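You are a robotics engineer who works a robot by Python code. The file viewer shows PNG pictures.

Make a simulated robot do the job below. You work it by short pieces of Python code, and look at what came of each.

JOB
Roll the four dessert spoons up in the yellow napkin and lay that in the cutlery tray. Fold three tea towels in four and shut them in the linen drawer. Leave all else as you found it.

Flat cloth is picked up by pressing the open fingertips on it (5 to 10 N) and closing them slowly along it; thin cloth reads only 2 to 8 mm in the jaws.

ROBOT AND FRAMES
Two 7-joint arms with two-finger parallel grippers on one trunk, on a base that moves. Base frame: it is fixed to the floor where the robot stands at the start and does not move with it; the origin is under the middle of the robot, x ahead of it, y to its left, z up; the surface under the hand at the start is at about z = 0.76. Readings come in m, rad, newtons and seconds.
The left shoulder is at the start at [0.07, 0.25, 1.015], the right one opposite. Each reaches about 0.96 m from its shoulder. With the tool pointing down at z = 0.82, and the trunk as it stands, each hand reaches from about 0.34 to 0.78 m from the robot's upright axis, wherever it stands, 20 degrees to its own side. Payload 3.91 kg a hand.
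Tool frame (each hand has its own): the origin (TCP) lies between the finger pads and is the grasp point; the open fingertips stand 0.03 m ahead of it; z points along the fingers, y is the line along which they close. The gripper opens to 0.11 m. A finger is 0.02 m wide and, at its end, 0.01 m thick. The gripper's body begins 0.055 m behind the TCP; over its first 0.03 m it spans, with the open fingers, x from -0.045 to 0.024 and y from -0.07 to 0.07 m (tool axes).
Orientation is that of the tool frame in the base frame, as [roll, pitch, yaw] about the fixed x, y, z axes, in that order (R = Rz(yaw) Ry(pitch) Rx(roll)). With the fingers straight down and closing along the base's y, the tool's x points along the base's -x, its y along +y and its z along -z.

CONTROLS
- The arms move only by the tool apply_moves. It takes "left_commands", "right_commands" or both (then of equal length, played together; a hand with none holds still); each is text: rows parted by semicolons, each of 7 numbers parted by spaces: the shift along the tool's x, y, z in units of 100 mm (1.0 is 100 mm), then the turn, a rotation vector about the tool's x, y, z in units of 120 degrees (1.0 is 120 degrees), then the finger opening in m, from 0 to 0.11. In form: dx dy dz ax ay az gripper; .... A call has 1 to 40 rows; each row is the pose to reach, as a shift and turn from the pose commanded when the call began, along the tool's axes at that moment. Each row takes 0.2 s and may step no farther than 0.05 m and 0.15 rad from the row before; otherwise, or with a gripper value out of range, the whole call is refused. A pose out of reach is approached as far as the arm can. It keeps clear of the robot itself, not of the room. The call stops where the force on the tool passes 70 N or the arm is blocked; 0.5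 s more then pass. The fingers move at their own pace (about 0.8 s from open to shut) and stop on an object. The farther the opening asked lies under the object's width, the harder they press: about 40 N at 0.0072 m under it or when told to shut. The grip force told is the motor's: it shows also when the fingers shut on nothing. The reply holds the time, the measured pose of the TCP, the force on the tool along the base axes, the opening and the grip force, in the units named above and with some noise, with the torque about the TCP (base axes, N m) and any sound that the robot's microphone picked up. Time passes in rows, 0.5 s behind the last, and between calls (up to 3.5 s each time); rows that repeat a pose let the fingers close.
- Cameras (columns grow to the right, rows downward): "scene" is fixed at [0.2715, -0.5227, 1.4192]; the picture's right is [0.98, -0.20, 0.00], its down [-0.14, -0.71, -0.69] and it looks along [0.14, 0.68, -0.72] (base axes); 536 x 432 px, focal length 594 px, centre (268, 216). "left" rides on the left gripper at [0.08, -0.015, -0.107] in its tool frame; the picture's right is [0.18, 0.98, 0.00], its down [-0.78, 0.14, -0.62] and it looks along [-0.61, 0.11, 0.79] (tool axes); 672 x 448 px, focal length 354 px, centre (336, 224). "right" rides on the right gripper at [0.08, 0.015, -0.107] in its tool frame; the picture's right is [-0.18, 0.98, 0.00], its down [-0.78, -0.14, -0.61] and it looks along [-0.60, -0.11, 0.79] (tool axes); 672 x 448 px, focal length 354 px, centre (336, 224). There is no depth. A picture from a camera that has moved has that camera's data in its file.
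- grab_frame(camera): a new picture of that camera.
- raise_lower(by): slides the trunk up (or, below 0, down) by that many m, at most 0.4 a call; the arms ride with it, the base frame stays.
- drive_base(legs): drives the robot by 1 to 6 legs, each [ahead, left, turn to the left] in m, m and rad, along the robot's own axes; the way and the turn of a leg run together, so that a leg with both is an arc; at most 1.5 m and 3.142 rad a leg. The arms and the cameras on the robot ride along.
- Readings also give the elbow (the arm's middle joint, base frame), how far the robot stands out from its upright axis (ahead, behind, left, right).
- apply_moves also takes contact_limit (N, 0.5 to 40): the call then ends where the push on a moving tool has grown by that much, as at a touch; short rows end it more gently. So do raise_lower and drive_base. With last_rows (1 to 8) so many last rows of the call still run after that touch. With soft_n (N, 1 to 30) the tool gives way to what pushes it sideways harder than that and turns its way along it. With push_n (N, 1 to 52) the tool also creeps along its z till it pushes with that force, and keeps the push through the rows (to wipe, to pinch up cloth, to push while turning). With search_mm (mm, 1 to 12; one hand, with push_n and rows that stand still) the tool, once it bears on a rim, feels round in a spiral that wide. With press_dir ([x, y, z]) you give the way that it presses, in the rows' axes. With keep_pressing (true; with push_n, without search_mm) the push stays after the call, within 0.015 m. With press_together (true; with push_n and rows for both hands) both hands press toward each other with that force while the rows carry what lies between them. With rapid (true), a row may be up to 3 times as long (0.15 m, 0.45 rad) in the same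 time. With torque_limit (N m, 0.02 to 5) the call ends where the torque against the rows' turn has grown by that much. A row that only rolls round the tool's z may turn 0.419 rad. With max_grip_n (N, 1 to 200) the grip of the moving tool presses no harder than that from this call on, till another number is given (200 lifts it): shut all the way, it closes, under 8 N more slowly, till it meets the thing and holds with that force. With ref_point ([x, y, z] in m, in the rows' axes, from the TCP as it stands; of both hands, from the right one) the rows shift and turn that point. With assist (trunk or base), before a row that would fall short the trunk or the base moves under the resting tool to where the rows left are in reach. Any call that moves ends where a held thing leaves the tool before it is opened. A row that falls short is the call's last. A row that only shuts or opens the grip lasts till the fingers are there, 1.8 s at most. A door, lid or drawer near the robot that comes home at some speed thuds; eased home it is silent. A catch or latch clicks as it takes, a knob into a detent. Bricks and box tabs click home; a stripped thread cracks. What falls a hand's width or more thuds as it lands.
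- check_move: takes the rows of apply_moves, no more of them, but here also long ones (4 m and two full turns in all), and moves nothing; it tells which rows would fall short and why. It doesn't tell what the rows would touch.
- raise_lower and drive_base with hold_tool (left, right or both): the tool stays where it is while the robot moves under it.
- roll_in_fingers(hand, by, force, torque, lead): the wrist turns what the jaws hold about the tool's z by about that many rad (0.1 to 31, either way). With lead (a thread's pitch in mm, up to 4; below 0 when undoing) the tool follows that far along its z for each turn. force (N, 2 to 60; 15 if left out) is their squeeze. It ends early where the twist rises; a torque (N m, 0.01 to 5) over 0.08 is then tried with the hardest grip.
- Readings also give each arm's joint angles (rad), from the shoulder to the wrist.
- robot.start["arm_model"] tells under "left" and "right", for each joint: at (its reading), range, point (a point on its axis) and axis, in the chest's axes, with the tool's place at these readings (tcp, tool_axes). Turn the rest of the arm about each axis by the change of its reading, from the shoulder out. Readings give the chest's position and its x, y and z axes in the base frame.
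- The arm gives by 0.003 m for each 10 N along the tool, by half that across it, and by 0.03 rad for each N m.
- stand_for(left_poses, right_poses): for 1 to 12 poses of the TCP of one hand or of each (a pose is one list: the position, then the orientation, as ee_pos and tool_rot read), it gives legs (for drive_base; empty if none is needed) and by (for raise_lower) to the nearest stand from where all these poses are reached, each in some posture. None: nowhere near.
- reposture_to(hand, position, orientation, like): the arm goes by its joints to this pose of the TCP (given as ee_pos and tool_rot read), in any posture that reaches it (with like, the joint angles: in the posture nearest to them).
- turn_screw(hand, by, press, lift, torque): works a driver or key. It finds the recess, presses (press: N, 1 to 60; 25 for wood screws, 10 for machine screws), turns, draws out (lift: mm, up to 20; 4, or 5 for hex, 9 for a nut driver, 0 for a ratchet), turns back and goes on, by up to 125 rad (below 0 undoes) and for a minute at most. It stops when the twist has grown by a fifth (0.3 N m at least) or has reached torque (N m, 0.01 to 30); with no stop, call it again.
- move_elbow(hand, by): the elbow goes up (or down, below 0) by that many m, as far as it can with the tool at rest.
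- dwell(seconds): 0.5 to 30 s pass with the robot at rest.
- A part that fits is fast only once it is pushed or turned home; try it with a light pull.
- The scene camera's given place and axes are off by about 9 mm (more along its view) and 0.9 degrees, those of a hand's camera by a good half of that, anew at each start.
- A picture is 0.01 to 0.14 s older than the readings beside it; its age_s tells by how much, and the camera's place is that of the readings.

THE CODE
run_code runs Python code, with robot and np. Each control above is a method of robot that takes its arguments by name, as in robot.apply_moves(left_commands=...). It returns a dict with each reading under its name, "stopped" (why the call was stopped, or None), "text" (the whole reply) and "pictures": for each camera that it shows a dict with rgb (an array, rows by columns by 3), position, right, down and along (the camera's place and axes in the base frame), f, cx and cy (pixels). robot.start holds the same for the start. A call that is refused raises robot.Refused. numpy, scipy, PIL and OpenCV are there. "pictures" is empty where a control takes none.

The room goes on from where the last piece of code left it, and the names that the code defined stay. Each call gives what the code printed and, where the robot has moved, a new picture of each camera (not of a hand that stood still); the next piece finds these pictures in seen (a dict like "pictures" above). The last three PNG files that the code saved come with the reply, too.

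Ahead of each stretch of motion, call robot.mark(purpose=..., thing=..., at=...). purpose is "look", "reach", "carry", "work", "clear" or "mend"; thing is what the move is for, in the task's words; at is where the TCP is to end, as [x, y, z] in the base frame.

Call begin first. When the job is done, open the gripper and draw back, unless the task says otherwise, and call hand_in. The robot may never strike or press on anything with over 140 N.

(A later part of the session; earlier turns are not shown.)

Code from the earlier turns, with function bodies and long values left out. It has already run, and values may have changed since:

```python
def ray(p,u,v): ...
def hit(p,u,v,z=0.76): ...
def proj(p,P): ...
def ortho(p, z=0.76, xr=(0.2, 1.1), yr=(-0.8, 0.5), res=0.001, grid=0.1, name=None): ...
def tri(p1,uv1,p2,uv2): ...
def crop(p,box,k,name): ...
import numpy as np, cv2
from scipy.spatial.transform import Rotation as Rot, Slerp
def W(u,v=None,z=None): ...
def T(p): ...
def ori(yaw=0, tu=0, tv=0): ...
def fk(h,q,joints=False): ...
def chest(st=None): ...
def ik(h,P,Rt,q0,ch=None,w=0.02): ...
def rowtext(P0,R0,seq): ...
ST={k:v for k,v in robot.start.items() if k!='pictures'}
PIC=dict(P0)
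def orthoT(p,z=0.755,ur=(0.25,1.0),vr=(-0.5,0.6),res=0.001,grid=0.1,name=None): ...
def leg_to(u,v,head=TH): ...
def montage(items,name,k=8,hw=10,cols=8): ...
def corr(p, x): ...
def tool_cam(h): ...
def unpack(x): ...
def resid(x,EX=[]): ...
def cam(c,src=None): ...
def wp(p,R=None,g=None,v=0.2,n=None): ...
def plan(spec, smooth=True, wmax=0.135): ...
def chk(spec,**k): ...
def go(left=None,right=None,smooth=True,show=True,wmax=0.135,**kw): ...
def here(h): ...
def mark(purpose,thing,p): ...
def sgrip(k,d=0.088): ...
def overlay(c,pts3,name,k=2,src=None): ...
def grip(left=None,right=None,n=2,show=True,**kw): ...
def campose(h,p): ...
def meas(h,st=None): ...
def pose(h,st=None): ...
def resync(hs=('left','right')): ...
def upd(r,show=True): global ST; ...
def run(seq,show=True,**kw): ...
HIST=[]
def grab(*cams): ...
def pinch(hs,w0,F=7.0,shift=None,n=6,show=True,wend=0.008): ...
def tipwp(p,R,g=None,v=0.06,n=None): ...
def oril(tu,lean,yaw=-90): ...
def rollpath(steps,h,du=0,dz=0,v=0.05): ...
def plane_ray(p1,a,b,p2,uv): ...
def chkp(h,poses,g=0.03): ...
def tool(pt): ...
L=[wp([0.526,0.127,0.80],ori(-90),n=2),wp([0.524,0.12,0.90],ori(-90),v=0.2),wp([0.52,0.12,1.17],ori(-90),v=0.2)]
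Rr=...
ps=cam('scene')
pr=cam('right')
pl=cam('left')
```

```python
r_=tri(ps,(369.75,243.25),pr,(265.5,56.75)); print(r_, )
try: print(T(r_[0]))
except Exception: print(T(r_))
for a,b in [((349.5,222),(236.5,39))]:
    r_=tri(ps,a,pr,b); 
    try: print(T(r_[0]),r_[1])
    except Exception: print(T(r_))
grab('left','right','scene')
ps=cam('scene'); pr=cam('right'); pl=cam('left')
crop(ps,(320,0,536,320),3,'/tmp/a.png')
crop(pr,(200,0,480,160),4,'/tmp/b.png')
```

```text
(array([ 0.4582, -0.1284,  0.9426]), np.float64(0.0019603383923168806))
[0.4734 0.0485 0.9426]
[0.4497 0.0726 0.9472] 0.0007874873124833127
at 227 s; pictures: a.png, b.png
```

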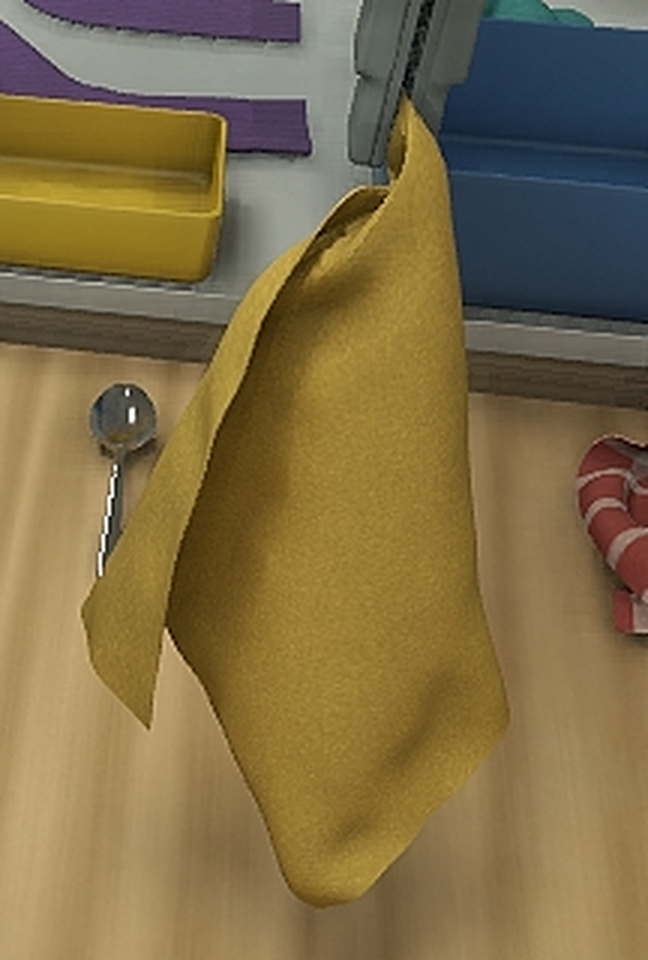

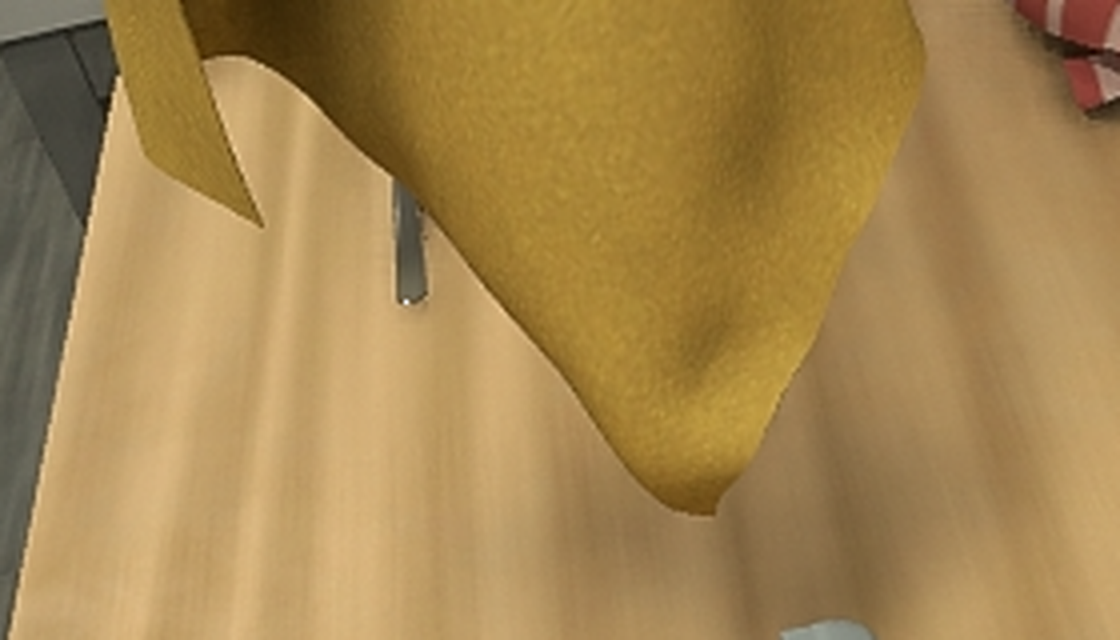

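```python
Rg=ori(-90,0,70)
mark('reach','yellow napkin',[0.465,0.046,0.966])
go(right=[tipwp([0.468,0.01,0.962],Rg,0.056,v=0.2),tipwp([0.465,0.073,0.956],Rg,0.056,v=0.1)])
grab('right','scene')
crop(PIC['scene'],(300,130,480,330),4,'/tmp/a.png')
crop(PIC['right'],(200,20,480,300),3,'/tmp/b.png')
```

```text
R uvz [0.4658 0.0467 0.9678] zdir [ 0.    0.94 -0.33] yaw -90 w 0.0559 gf 0.0 F [ 0.2 -0.3 -0.7] q [ 0.89  0.72 -1.28  1.92 -1.21  0.56 -0.96]
at 230 s; pictures: scene, right, a.png, b.png
```

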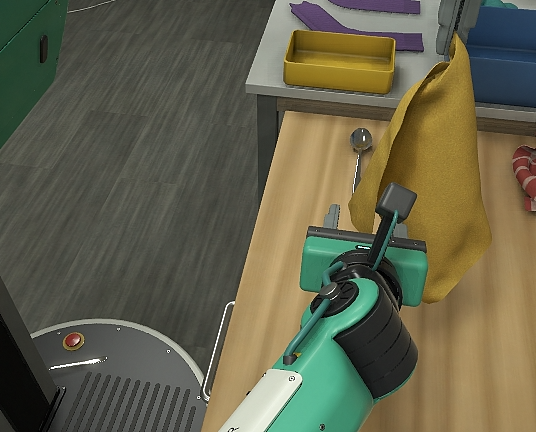

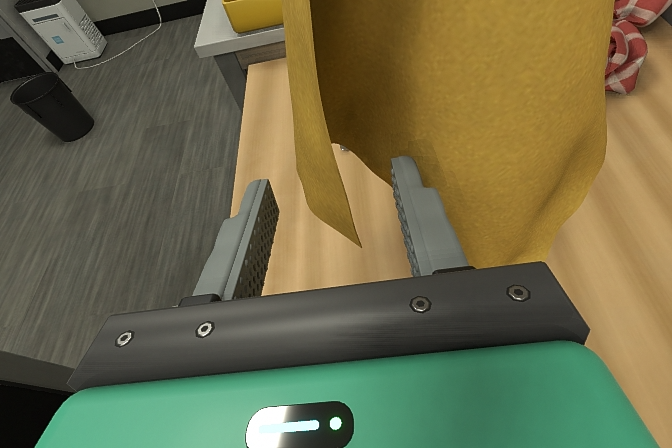

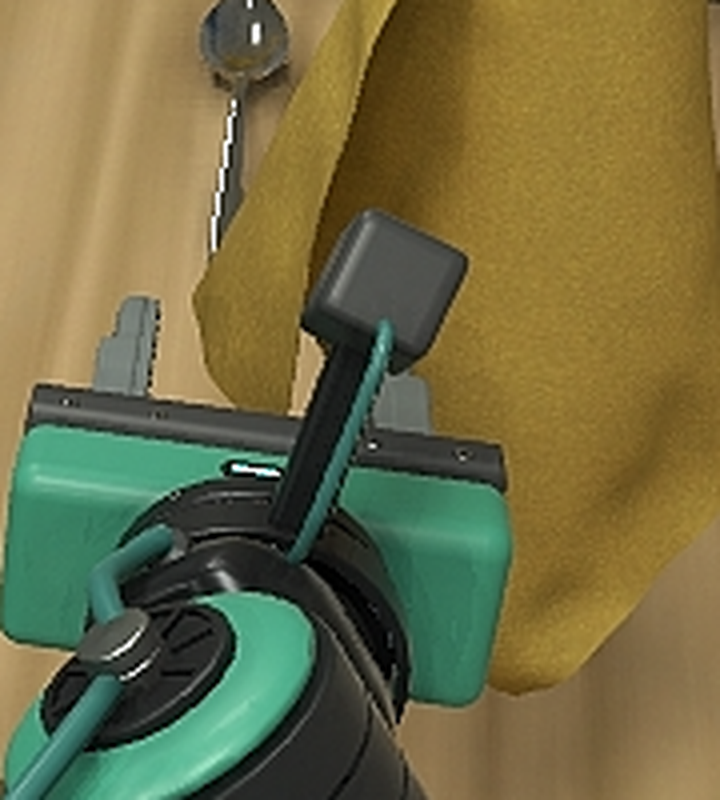

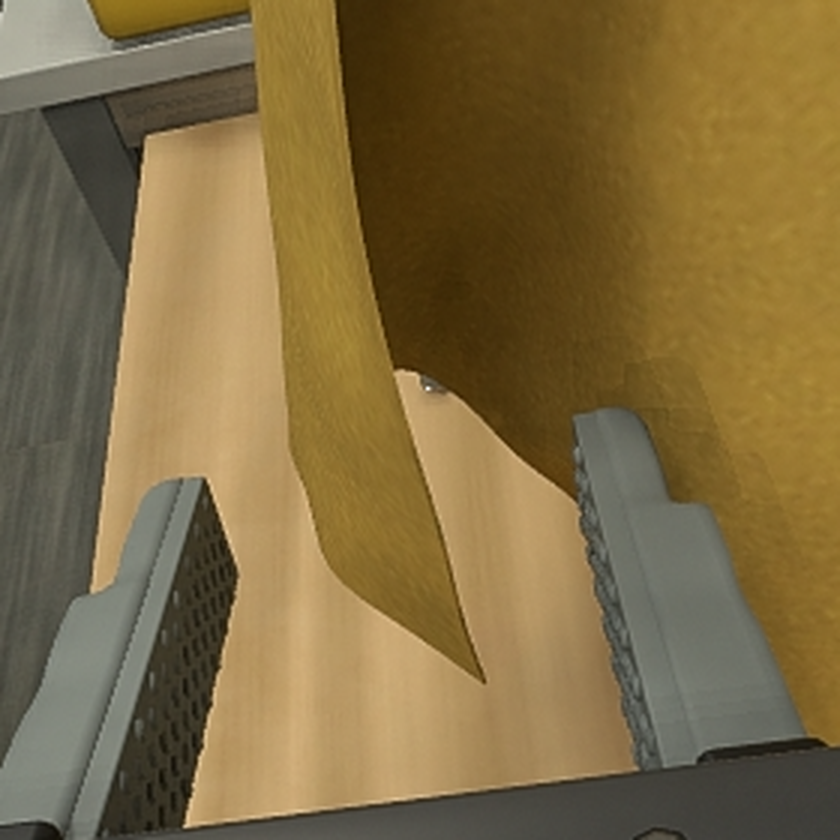

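```python
p=here('right')
go(right=[wp(p,Rg,0.01,n=3),wp(p,Rg,0.0,n=1),wp(p,Rg,0.0,n=2)])
assert ST['right_grip_width']>0.0006
mark('work','yellow napkin',[0.60,-0.08,1.09])
RL=ori(-90,0,-15); RR=ori(-90,0,25)
L=[tipwp([0.56,0.145,1.10],ori(-90,0,-8),v=0.12),tipwp([0.62,0.145,1.06],RL,v=0.12)]
Rr=[tipwp([0.53,-0.01,0.995],ori(-90,0,48),v=0.12),tipwp([0.62,-0.06,1.06],RR,v=0.12)]
go(left=L,right=Rr)
grab('left','right','scene')
```

```text
R uvz [0.4656 0.0467 0.9673] zdir [ 0.    0.94 -0.33] yaw -90 w 0.0019 gf 23.4 F [-0.  -0.4 -0.6] q [ 0.89  0.72 -1.28  1.92 -1.21  0.56 -0.97]
L uvz [0.6204 0.1523 1.0899] zdir [ 0.01 -0.26 -0.97] yaw -90 w 0.0012 gf 35.2 F [ 0.4 -0.1 -0.3] q [ 1.69  0.58 -1.63  1.53  1.81 -1.36 -0.63]
R uvz [ 0.6216 -0.0709  1.0882] zdir [-0.    0.43 -0.9 ] yaw -90 w 0.0019 gf 22.7 F [ 0.9 -0.4  0.1] q [ 1.52  0.63 -1.43  1.54 -1.34  1.34 -0.69]
at 236 s; pictures: scene, right, left
```

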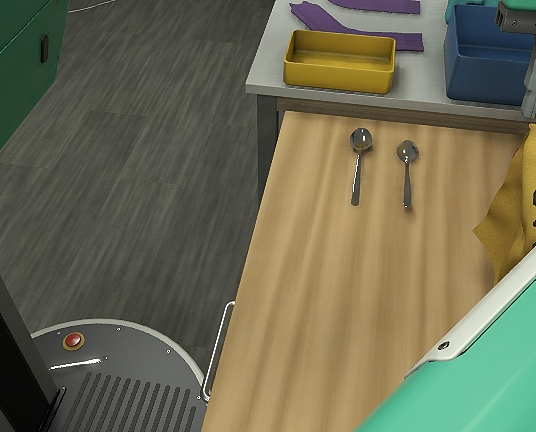

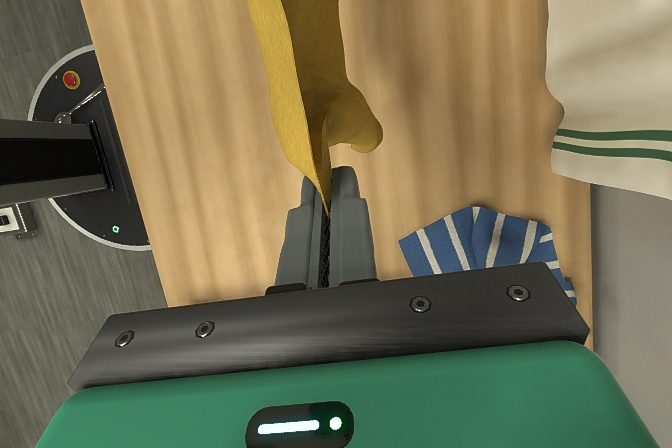

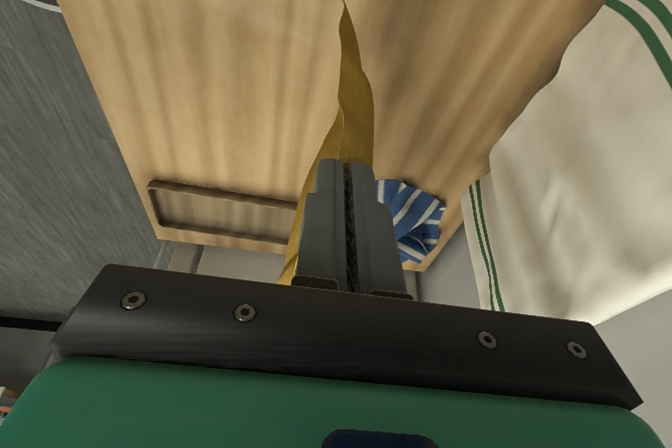

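```python
r=go(left=[tipwp([0.62,0.165,1.06],RL,v=0.03)],right=[tipwp([0.62,-0.085,1.06],RR,v=0.03)],contact_limit=3)
grab('left','right','scene')
for h in ('left','right'):
    P,Rm=meas(h); print(h,T(P+0.03*Rm[:,2]))
```

```text
STOPPED: stopped in row 4 (left hand): the force on the tool changed by as much as was asked; the commanded pose now lies on the row's line, as far along as the tool got
  > stopped in row 4 (left hand): the force on the tool changed by as much as was asked; the commanded pose now lies on the row's line, as far along as the tool got
L uvz [0.6202 0.1616 1.0896] zdir [ 0.01 -0.26 -0.97] yaw -90 w 0.0012 gf 34.9 F [-0.4 -1.7  1.1] q [ 1.68  0.6  -1.63  1.54  1.81 -1.36 -0.64]
R uvz [ 0.6199 -0.0839  1.0876] zdir [-0.    0.43 -0.9 ] yaw -90 w 0.0019 gf 22.9 F [ 1.6  1.7 -0.9] q [ 1.52  0.65 -1.43  1.55 -1.34  1.34 -0.71]
left [0.6204 0.1538 1.0606]
right [ 0.6198 -0.0712  1.0605]
at 239 s; pictures: scene, right, left
```

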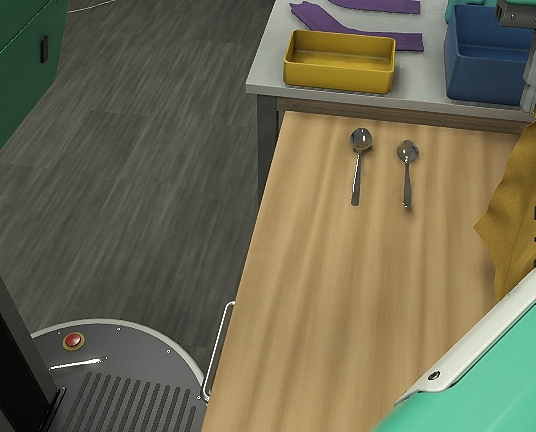

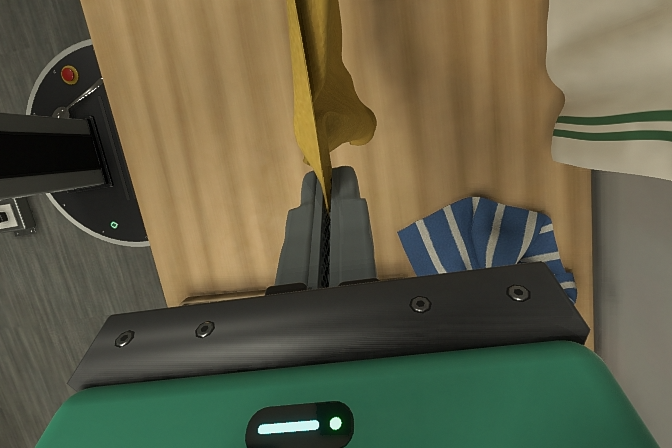

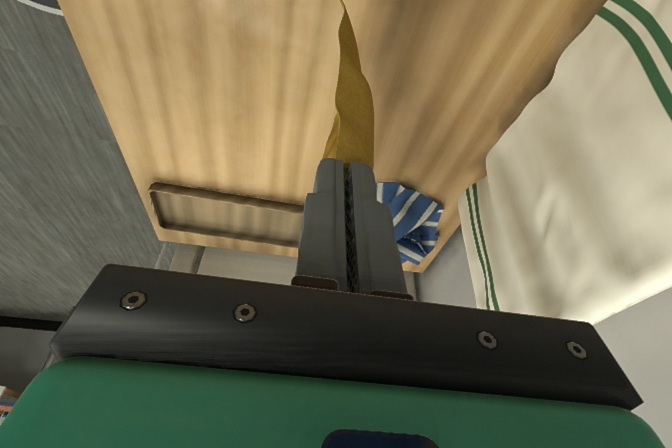

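```python
mark('work','yellow napkin',[0.41,0.15,0.795])
vl,vr=0.152,-0.070
path=[(0.69,1.03,0,0.12),(0.685,0.995,3,0.1),(0.56,0.885,16,0.15),(0.46,0.795,27,0.15),(0.418,0.768,30,0.08)]
L=[tipwp([u,vl,z],ori(-90,tu,-12),v=s) for u,z,tu,s in path]
Rr=[tipwp([u,vr,z],ori(-90,tu,20),v=s) for u,z,tu,s in path]
chk({'left':L,'right':Rr})
go(left=L,right=Rr)
grab('left','right','scene')
```

```text
21 rows: every row is in reach
L uvz [0.4007 0.1582 0.7946] zdir [ 0.49 -0.2  -0.85] yaw -93 w 0.0012 gf 35.5 F [-0.1 -0.2  0.2] q [ 1.1   0.73 -1.96  2.17  0.26 -1.13  0.3 ]
R uvz [ 0.4034 -0.079   0.7925] zdir [ 0.49  0.33 -0.81] yaw -84 w 0.0019 gf 22.9 F [-1.   1.8  4.1] q [ 0.3   0.76 -1.04  2.15 -2.86  1.06 -0.37]
at 244 s; pictures: scene, right, left
```

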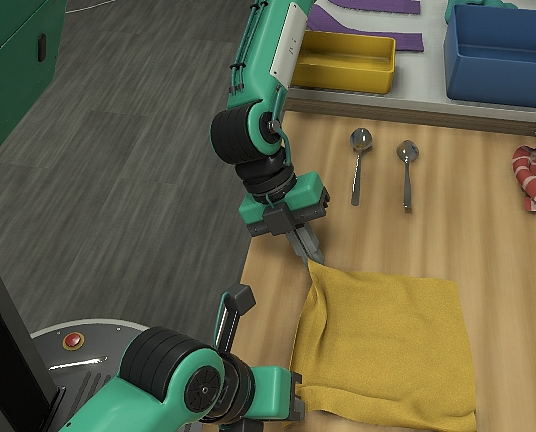

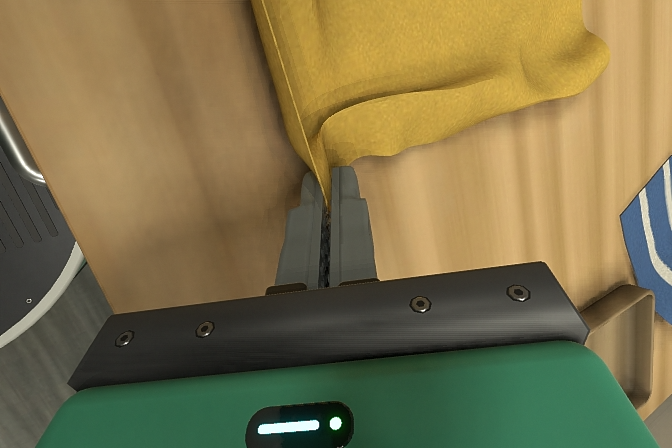

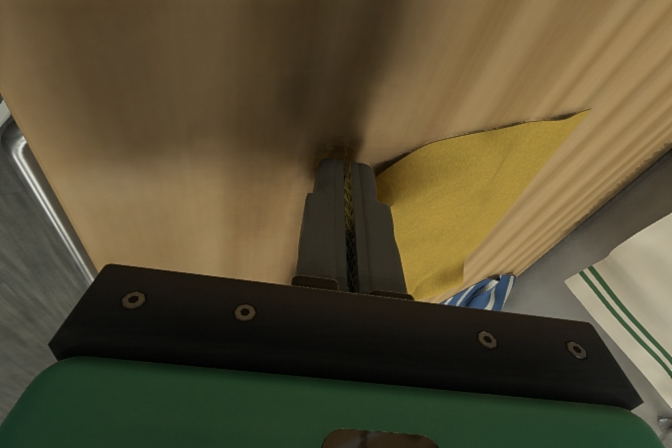

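```python
mark('clear','yellow napkin',[0.40,0.26,0.90])
RL=ori(-90,30,-12); RR=ori(-90,30,20)
L=[tipwp([0.408,vl,0.774],RL,v=0.05),tipwp([0.405,vl,0.778],RL,0.018,n=2),tipwp([0.385,vl+0.015,0.81],RL,0.022,v=0.12),wp([0.42,0.26,0.92],ori(-90,0,-10),0.028)]
Rr=[tipwp([0.408,vr,0.775],RR,v=0.05),tipwp([0.405,vr,0.780],RR,0.018,n=2),tipwp([0.385,vr-0.02,0.81],RR,0.022,v=0.12),wp([0.47,-0.13,0.95],ori(-90,0,30),0.028)]
go(left=L,right=Rr)
grab('left','right','scene')
pl=cam('left'); pr=cam('right'); P42=(pl,pr,cam('scene'))
orthoT(pr,z=0.762,ur=(0.34,0.72),vr=(-0.18,0.24),res=0.0005,grid=0.05,name='/tmp/o.png')
orthoT(cam('scene'),z=0.762,ur=(0.34,0.72),vr=(-0.18,0.24),res=0.0005,grid=0.05,name='/tmp/o2.png')
```

```text
L uvz [0.4209 0.261  0.9202] zdir [-0.   -0.17 -0.98] yaw -90 w 0.0275 gf 0.0 F [-0.5 -0.3 -0.7] q [ 1.54  1.   -1.92  2.16  1.41 -1.11 -0.38]
R uvz [ 0.4685 -0.1322  0.9496] zdir [-0.    0.5  -0.87] yaw -90 w 0.0276 gf 0.1 F [-0.4  0.9  0.5] q [ 0.55  0.71 -0.58  2.02 -1.83  1.59 -0.7 ]
at 248 s; pictures: scene, right, left, o.png, o2.png
```

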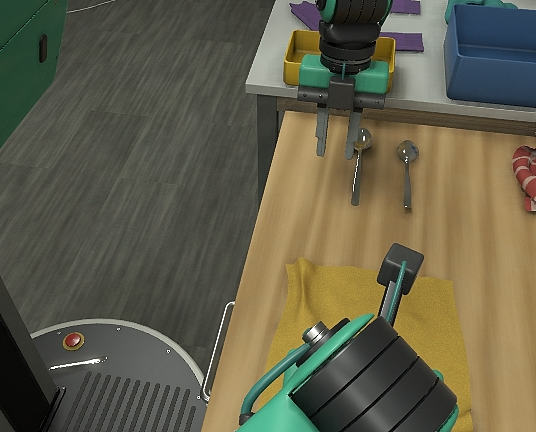

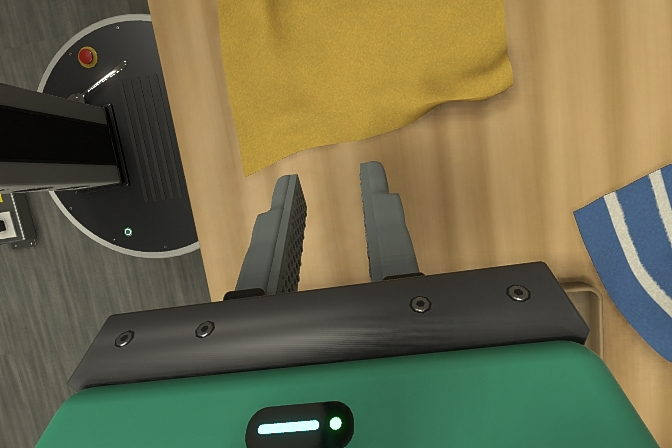

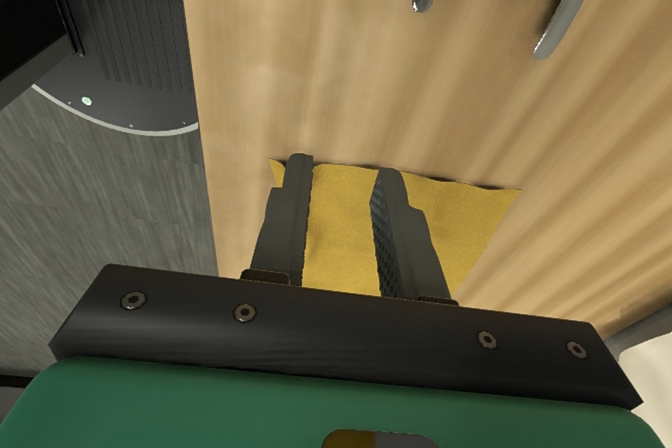

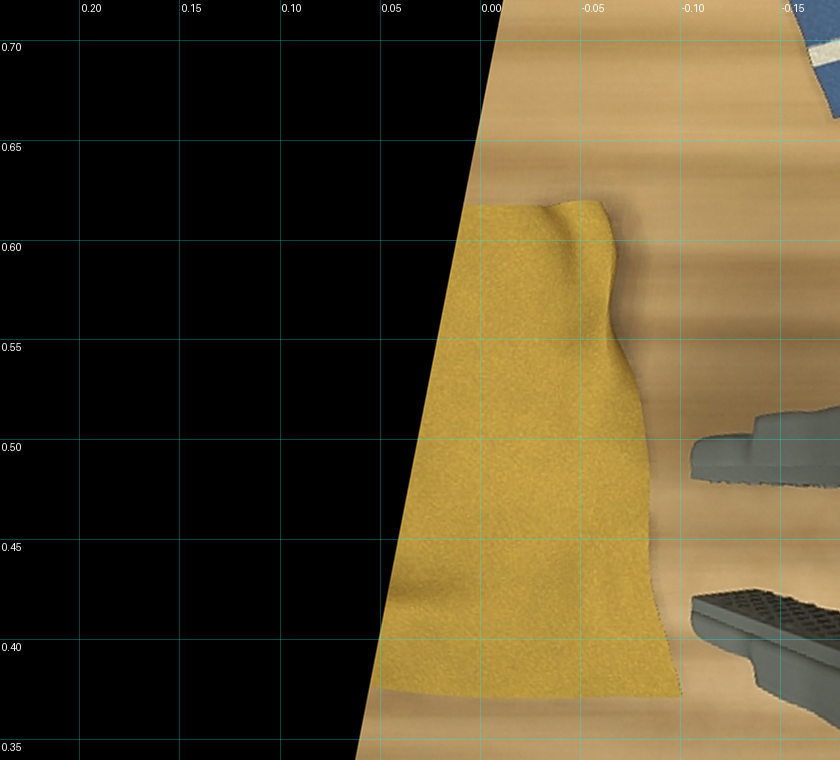

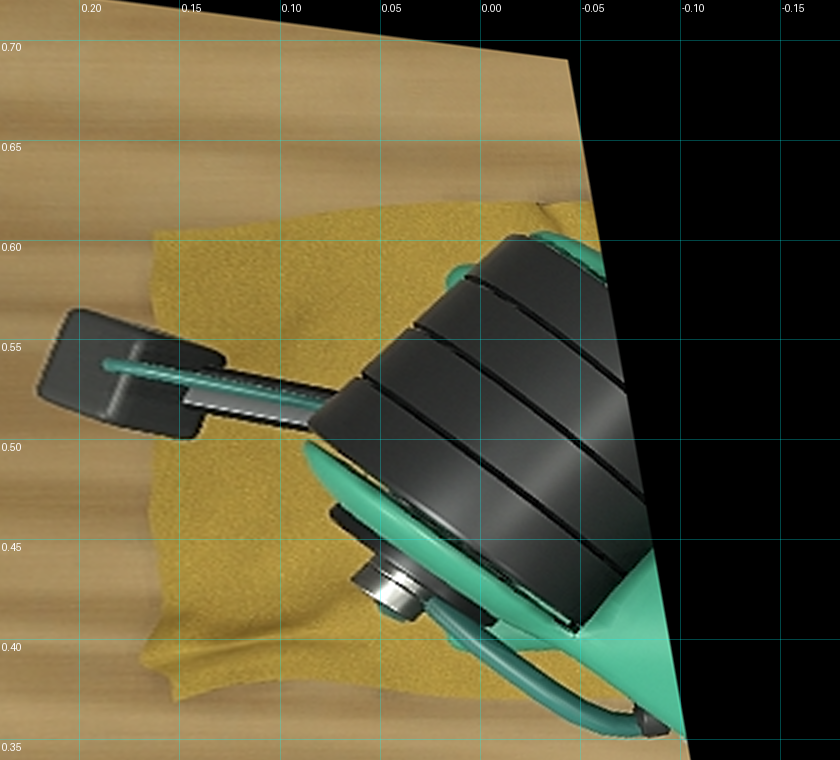

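```python
mark('reach','dessert spoon',[0.46,0.40,0.794])
go(left=[wp([0.46,0.385,0.85],ori(-90),0.028),wp([0.46,0.40,0.815],ori(-90),0.026,v=0.12)],right=[wp([0.46,-0.22,0.97],ori(-55,0,45),0.03),wp([0.46,-0.25,0.975],ori(-45,0,50),0.03)])
grab('left','scene'); pl=cam('left')
orthoT(pl,z=0.771,ur=(0.41,0.59),vr=(0.33,0.50),res=0.0002,grid=0.02,name='/tmp/o.png')
```

```text
L uvz [0.4579 0.401  0.8151] zdir [-0.01  0.   -1.  ] yaw -90 w 0.0254 gf 0.1 F [ 0.2 -0.7  0.1] q [ 1.44  1.08 -2.04  1.88  1.31 -1.04 -0.68]
R uvz [ 0.4597 -0.2508  0.9729] zdir [ 0.01  0.76 -0.64] yaw -33 w 0.0288 gf 0.0 F [-0.1  0.6 -0.5] q [ 0.28  0.93 -0.23  1.9  -1.35  1.44 -1.88]
at 250 s; pictures: scene, right, left, o.png
```

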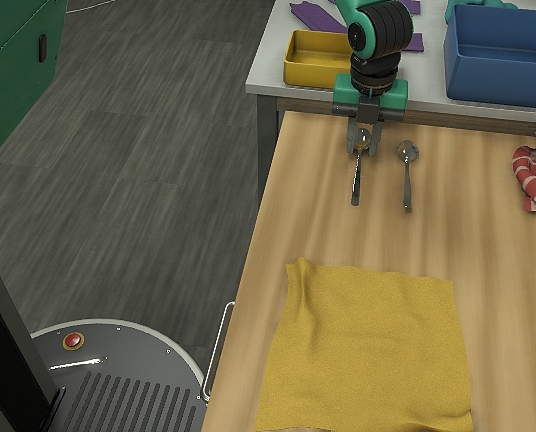

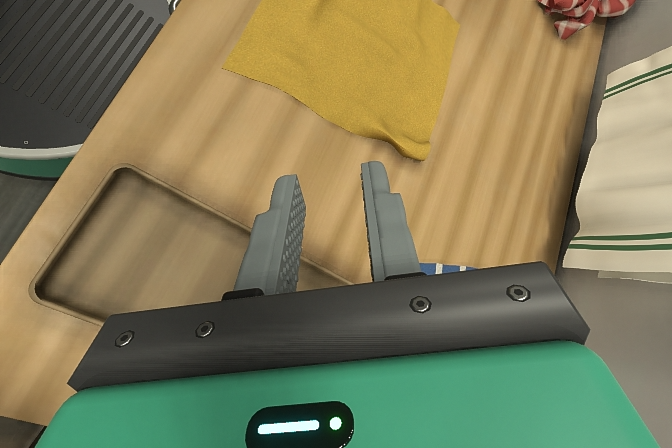

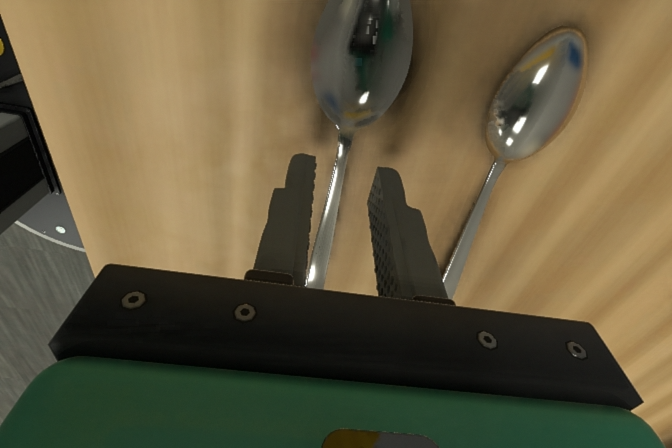

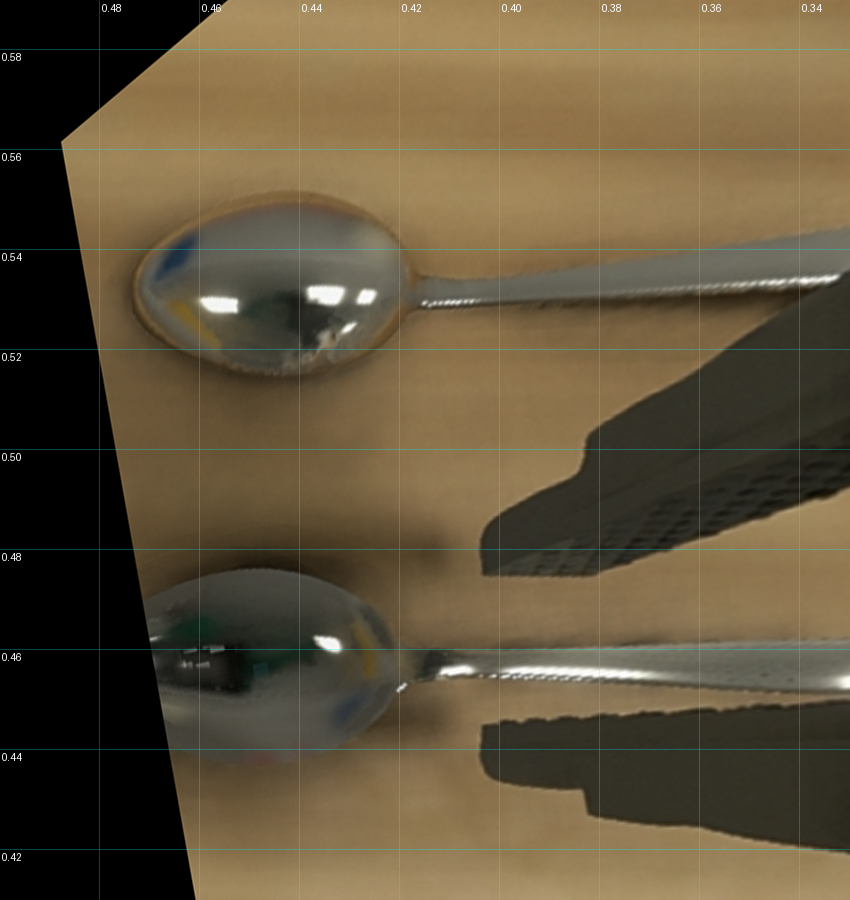

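```python
def grip_neck(h,p,Rm,w0=0.026):
    go(**{h:[wp(p,Rm,w0,v=0.08),wp(p,Rm,0.008,n=2),wp(p,Rm,0.0,n=1),wp(p,Rm,0.0,n=2)]})
    return ST[h+'_grip_width']
w=grip_neck('left',[0.457,0.395,0.794],ori(-90))
assert 0.004<w<0.008
SP=np.array([0.4835,-0.003])
mark('carry','dessert spoon',[SP[0],SP[1],0.796])
go(left=[wp([0.457,0.39,0.825],ori(-90),v=0.12),wp([0.47,0.2,0.85],ori(-45)),wp([SP[0],SP[1]+0.01,0.83],ori(0)),wp([SP[0],SP[1],0.7965],ori(0),v=0.08)])
grab('left'); 
go(left=[wp([SP[0],SP[1],0.796],ori(0),0.010,n=2),wp([SP[0],SP[1],0.797],ori(0),0.022,n=1)],show=False)
mark('reach','dessert spoon',[0.536,0.44,0.82])
go(left=[wp([SP[0],SP[1],0.835],ori(0),0.03,v=0.12),wp([0.50,0.2,0.86],ori(-45),0.045),wp([0.536,0.425,0.85],ori(-90),0.056),wp([0.536,0.44,0.825],ori(-90),0.056,v=0.12)])
grab('left','scene','right'); pl=cam('left')
orthoT(pl,z=0.764,ur=(0.48,0.59),vr=(0.37,0.50),res=0.0002,grid=0.02,name='/tmp/o.png')
```

```text
L uvz [0.4553 0.3941 0.7948] zdir [-0.  0. -1.] yaw -90 w 0.0053 gf 40.1 F [ 0.7 -1.3  0.8] q [ 1.4   1.05 -2.05  1.86  1.26 -1.01 -0.64]
L uvz [ 0.4846 -0.0031  0.7966] zdir [ 0. -0. -1.] yaw -0 w 0.0053 gf 40.3 F [-0.5 -0.2 -0.5] q [ 1.23  0.19 -1.79  1.53  1.23 -1.29  1.43]
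L uvz [0.5348 0.4409 0.8249] zdir [-0. -0. -1.] yaw -90 w 0.0565 gf 0.0 F [-0.5  0.4  0.7] q [ 1.42  1.02 -1.94  1.62  1.46 -1.08 -0.92]
at 261 s; pictures: scene, left, o.png
```

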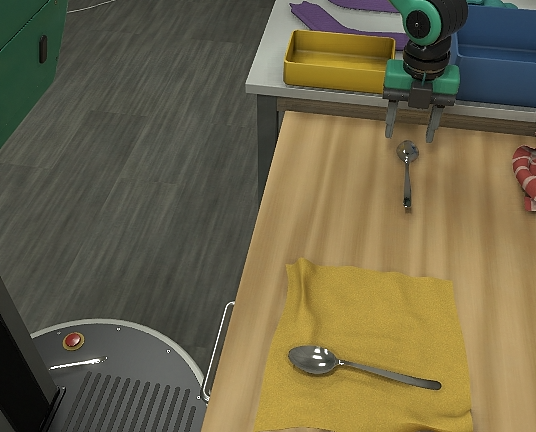

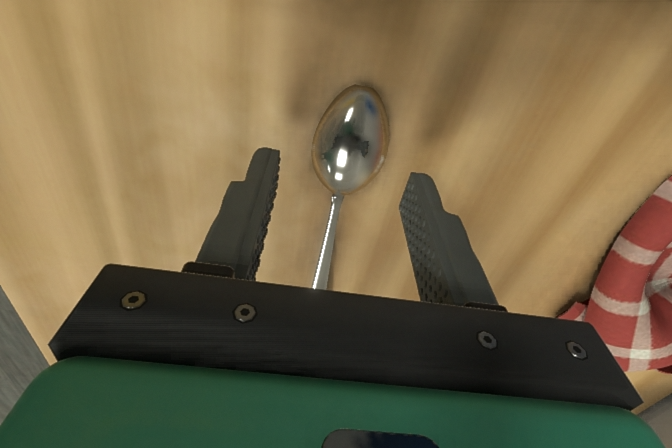

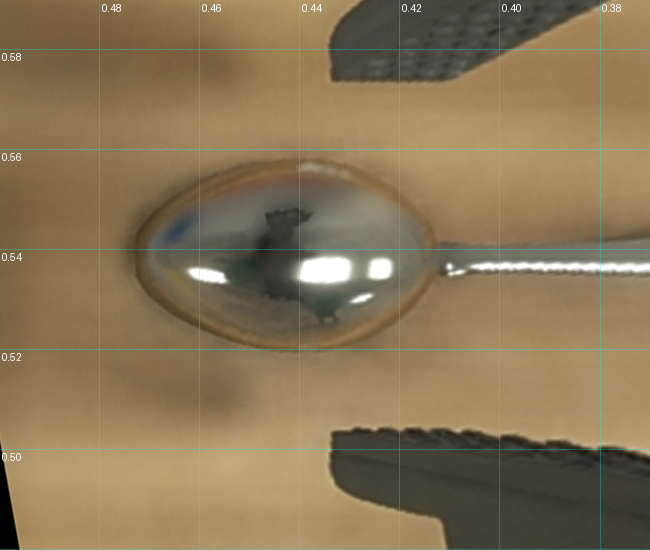

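```python
HL=np.array([0.47,0.06,0.99]); HR=HL+np.array([0.0505,-0.047,0])
RLh=ori(0,0,-90); RRh=ori(0,0,90)
print(T(RLh[:,0]),T(RLh[:,1]),T(RLh[:,2])); print(T(RRh[:,0]),T(RRh[:,1]),T(RRh[:,2]))
L=[wp([0.539,0.44,0.7906],ori(-90)),wp([0.535,0.42,0.84],ori(-85)),wp([0.50,0.25,0.93],ori(-40,0,-40)),wp(HL,RLh)]
Rr=[wp(here('right')),wp(here('right')),wp([0.50,-0.16,0.98],ori(-20,0,72)),wp(HR+[0,-0.06,0],RRh)]
chk({'left':L,'right':Rr})
```

```text
[-1. -0.  0.] [ 0.  0. -1.] [-0. -1. -0.]
[-1. -0.  0.] [0. 0. 1.] [ 0.  1. -0.]
20 rows: every row is in reach
at 261 s; pictures: scene
```

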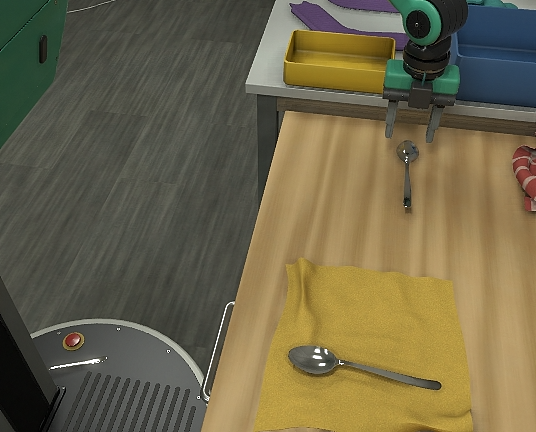

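```python
HL=np.array([0.45,0.06,0.93]); HR=HL+np.array([0.0505,-0.047,0])
p=[0.539,0.440,0.7906]
go(left=[wp(p,ori(-90),0.054,v=0.08),wp(p,ori(-90),0.042,n=1),wp(p,ori(-90),0.0,n=1),wp(p,ori(-90),0.0,n=2)],max_grip_n=32)
assert 0.033<ST['left_grip_width']<0.042
mark('carry','dessert spoon',HL)
L=[wp([0.537,0.43,0.83],ori(-90),v=0.1),wp([0.49,0.25,0.90],ori(-45,0,-40)),wp(HL,RLh)]
Rr=[wp(here('right')),wp([0.49,-0.16,0.95],ori(-22,0,70)),wp(HR+[0,-0.05,0],RRh)]
chk({'left':L,'right':Rr})
go(left=L,right=Rr)
grab('left','right','scene')
```

```text
L uvz [0.5382 0.4408 0.7924] zdir [-0. -0. -1.] yaw -90 w 0.0383 gf 31.3 F [-0.2  0.3  0.1] q [ 1.36  0.98 -1.94  1.56  1.44 -1.03 -0.93]
20 rows: every row is in reach
L uvz [0.4511 0.0597 0.9284] zdir [ 0. -1. -0.] yaw 0 w 0.0383 gf 31.1 F [-0.7 -0.3  0.6] q [ 0.62  0.73 -1.16  1.81  2.59 -0.6  -0.2 ]
R uvz [ 0.5008 -0.0383  0.929 ] zdir [0. 1. 0.] yaw -0 w 0.0288 gf 0.1 F [-0.7 -0.2  0.6] q [ 0.24  0.32 -0.28  1.65 -1.26  1.28 -2.92]
at 268 s; pictures: scene, right, left
```

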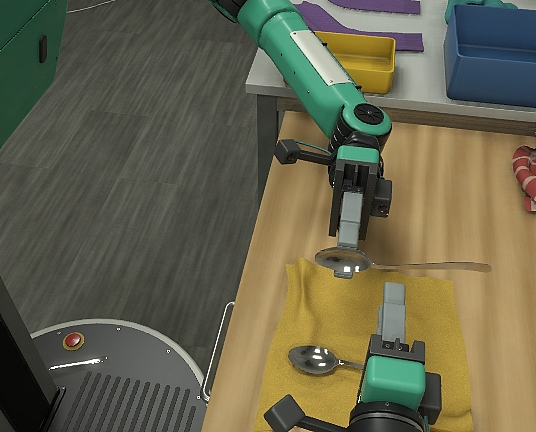

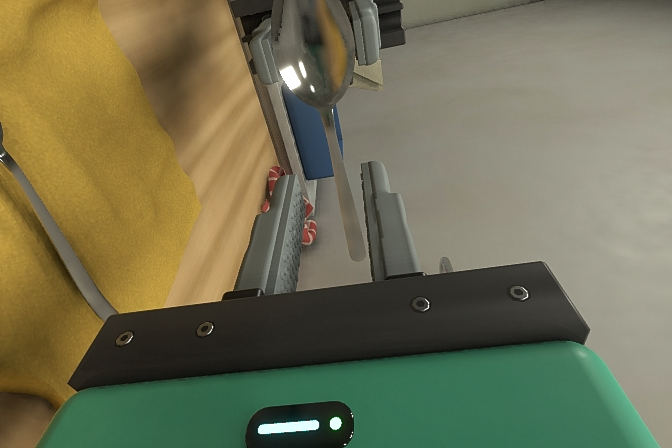

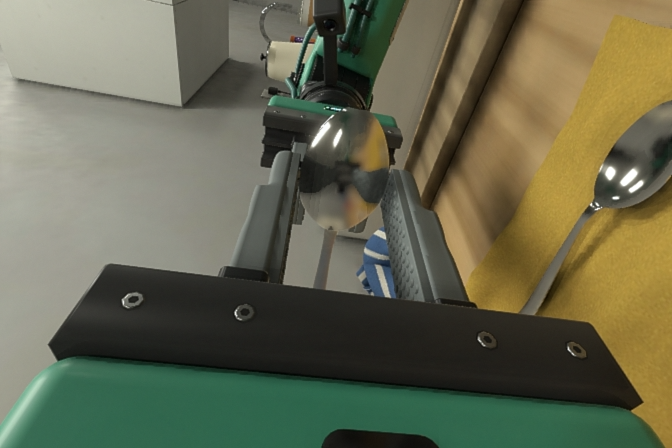

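```python
ps,pr,pl=cam('scene'),cam('right'),cam('left')
for a,b,c,d in [(ps,(372,265.5),pr,(328,107)),(pl,(331,229),pr,(328,107)),(ps,(490,267.5),pr,(358,261))]:
    r_=tri(a,b,c,d); print(T(r_[0]),r_[1])
for x,y in [(315,259),(372,265.5),(385,267.3),(395,267.5),(420,267),(460,265.5),(490,267.5)]: print(T(hit(ps,x,y,0.9284)))
crop(ps,(300,230,510,310),6,'/tmp/a.png')
```

```text
[0.4784 0.0304 0.9292] 0.0019274415272841877
[0.4778 0.0319 0.9285] 0.0015112788930715674
[0.605  0.0487 0.9276] 0.003035267602882684
[0.4178 0.0291 0.9284]
[0.4793 0.0306 0.9284]
[0.4932 0.0305 0.9284]
[0.5037 0.032  0.9284]
[0.5301 0.0373 0.9284]
[0.5725 0.0468 0.9284]
[0.604  0.0495 0.9284]
at 268 s; pictures: a.png
```

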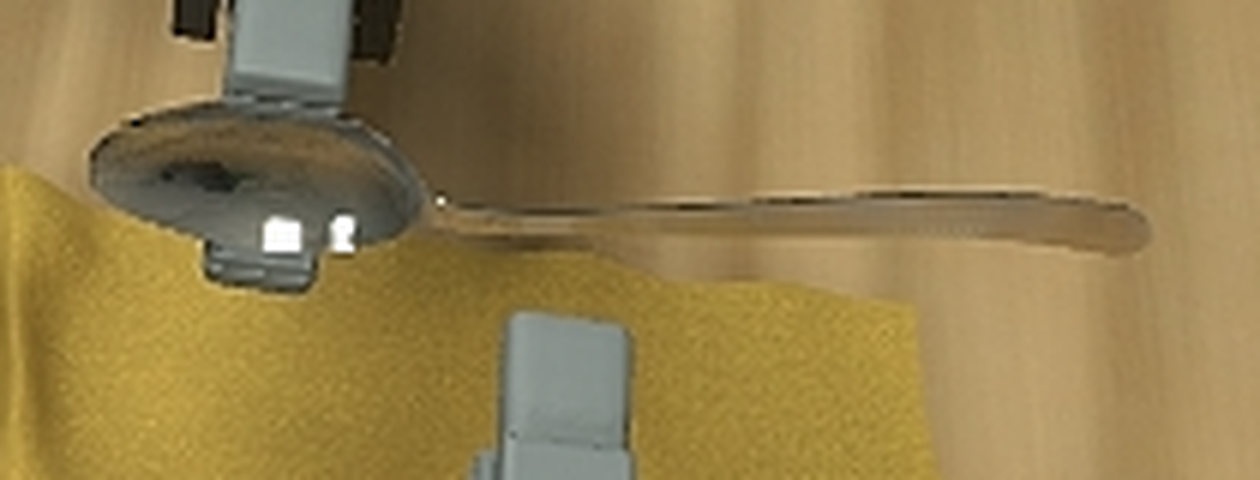

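```python
Rh=Rot.from_euler('z',np.radians(4.2)).as_matrix()@RRh
p=np.array([0.5035,0.0095,0.9285])
mark('reach','dessert spoon',p)
go(right=[wp(p,Rh,0.026,v=0.1),wp(p,Rh,0.008,n=2),wp(p,Rh,0.0,n=1),wp(p,Rh,0.0,n=2)],max_grip_n=200)
assert 0.004<ST['right_grip_width']<0.008
go(left=[wp(here('left'),RLh,0.056,n=3),wp(HL+[0,0.06,0],RLh,0.056,v=0.15)],max_grip_n=200)
grab('left','right','scene')
ps,pr=cam('scene'),cam('right')
orthoT(ps,z=0.772,ur=(0.36,0.64),vr=(-0.06,0.06),res=0.00025,grid=0.02,name='/tmp/o.png')
```

```text
R uvz [0.5043 0.0086 0.9284] zdir [-0.07  1.   -0.  ] yaw 4 w 0.0055 gf 40.1 F [ 1.3 -0.1  1.2] q [ 0.3   0.26 -0.36  1.6  -1.29  1.29 -2.92]
L uvz [0.4511 0.1195 0.929 ] zdir [-0. -1. -0.] yaw -0 w 0.0559 gf 0.0 F [ 0.4 -0.1 -0.8] q [ 0.46  0.79 -0.93  1.81  2.48 -0.77 -0.12]
at 272 s; pictures: scene, right, left, o.png
```

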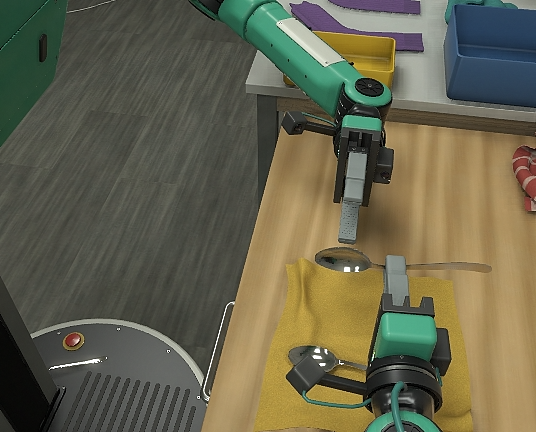

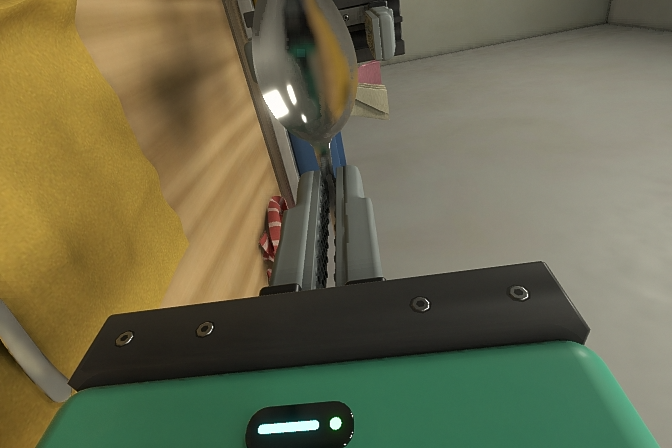

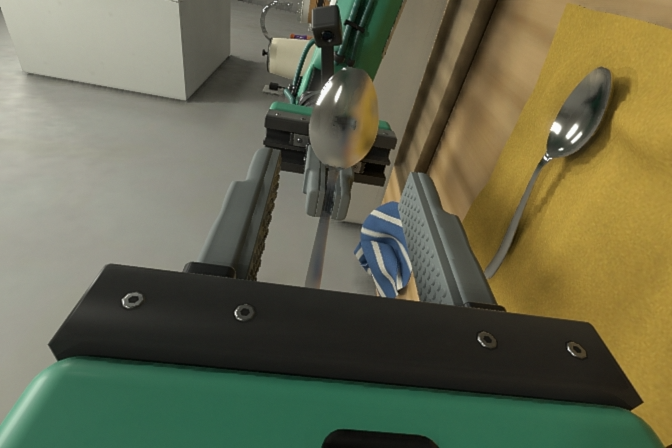

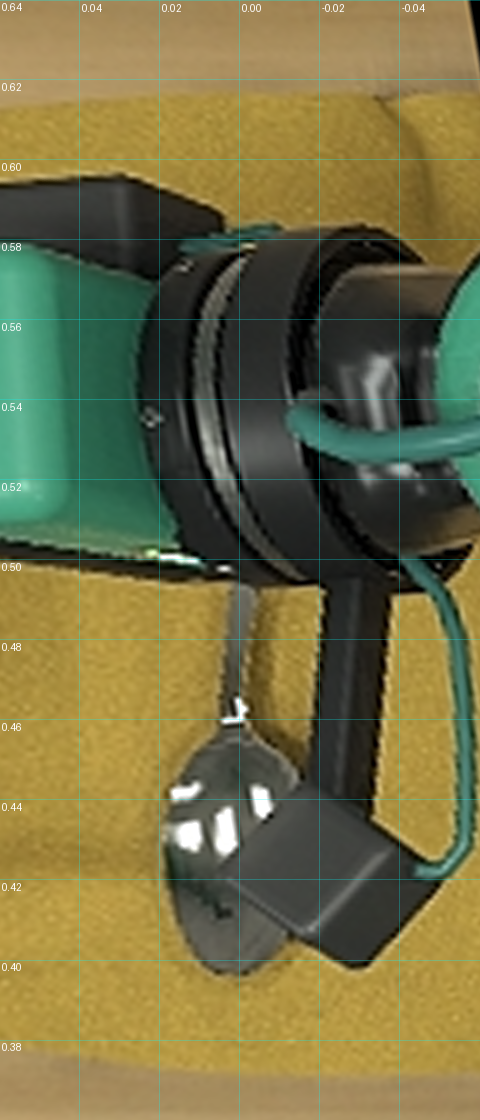

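```python
pl=cam('left')
old=HIST[-1] if False else None
print(T(tri(ps,(338.3,362),pl,(547,157))[0]), T(hit(ps,338.3,362,0.773)),T(hit(ps,441,386,0.764)))
mark('carry','dessert spoon',[SP[0],SP[1],0.806])
L=[wp([0.42,0.25,0.94],ori(-20,0,-60),0.04),wp([0.33,0.31,0.93],ori(-70,0,-20),0.03),wp([0.24,0.32,0.90],ori(-120,0,0),0.03)]
Rr=[wp([0.497,-0.005,0.91],ori(0,0,60)),wp([0.49,-0.005,0.87],ori(0,0,20)),wp([SP[0]+0.002,SP[1]+0.002,0.826],ori(0))]
chk({'left':L,'right':Rr})
go(left=L,right=Rr)
grab('left','right','scene')
ps,pr,pl=cam('scene'),cam('right'),cam('left')
crop(ps,(270,300,470,420),6,'/tmp/a.png')
```

```text
[ 0.4587 -0.0017  0.7776] [0.4586 0.001  0.773 ] [ 0.5843 -0.0049  0.764 ]
21 rows: left hand would fall short: row 19, 20, 21 (row 19: joint 4 at its end (1 is at the shoulder); short by 0.008 m and 0.07 rad; the last pose is in reach with the trunk moved by 0.05 m; with assist the robot looks for a place from which the rows are in reach)
  > left hand out of reach, approached as far as the arm can: row 19 (row 19: joint 4 at its end (1 is at the shoulder); short by 0.008 m and 0.07 rad)
L uvz [0.2711 0.3157 0.9103] zdir [-0.04 -0.12 -0.99] yaw -102 w 0.0298 gf 0.1 F [-0.3  0.5 -0.5] q [ 0.69  1.31 -1.18  2.52  1.15 -1.37 -0.6 ]
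R uvz [ 0.4879 -0.0015  0.8384] zdir [ 0.01  0.1  -0.99] yaw -0 w 0.0055 gf 39.6 F [ 0.1 -0.2  0.7] q [ 0.7   0.34 -1.    1.74 -2.32  1.74 -2.08]
  ! off by left [ 0.0311 -0.0043  0.0103] [-0.088   0.0956  0.3069]
  ! off by right [ 0.0024 -0.0005  0.0124] [ 0.0917 -0.0418 -0.0051]
at 276 s; pictures: scene, right, left, a.png
```

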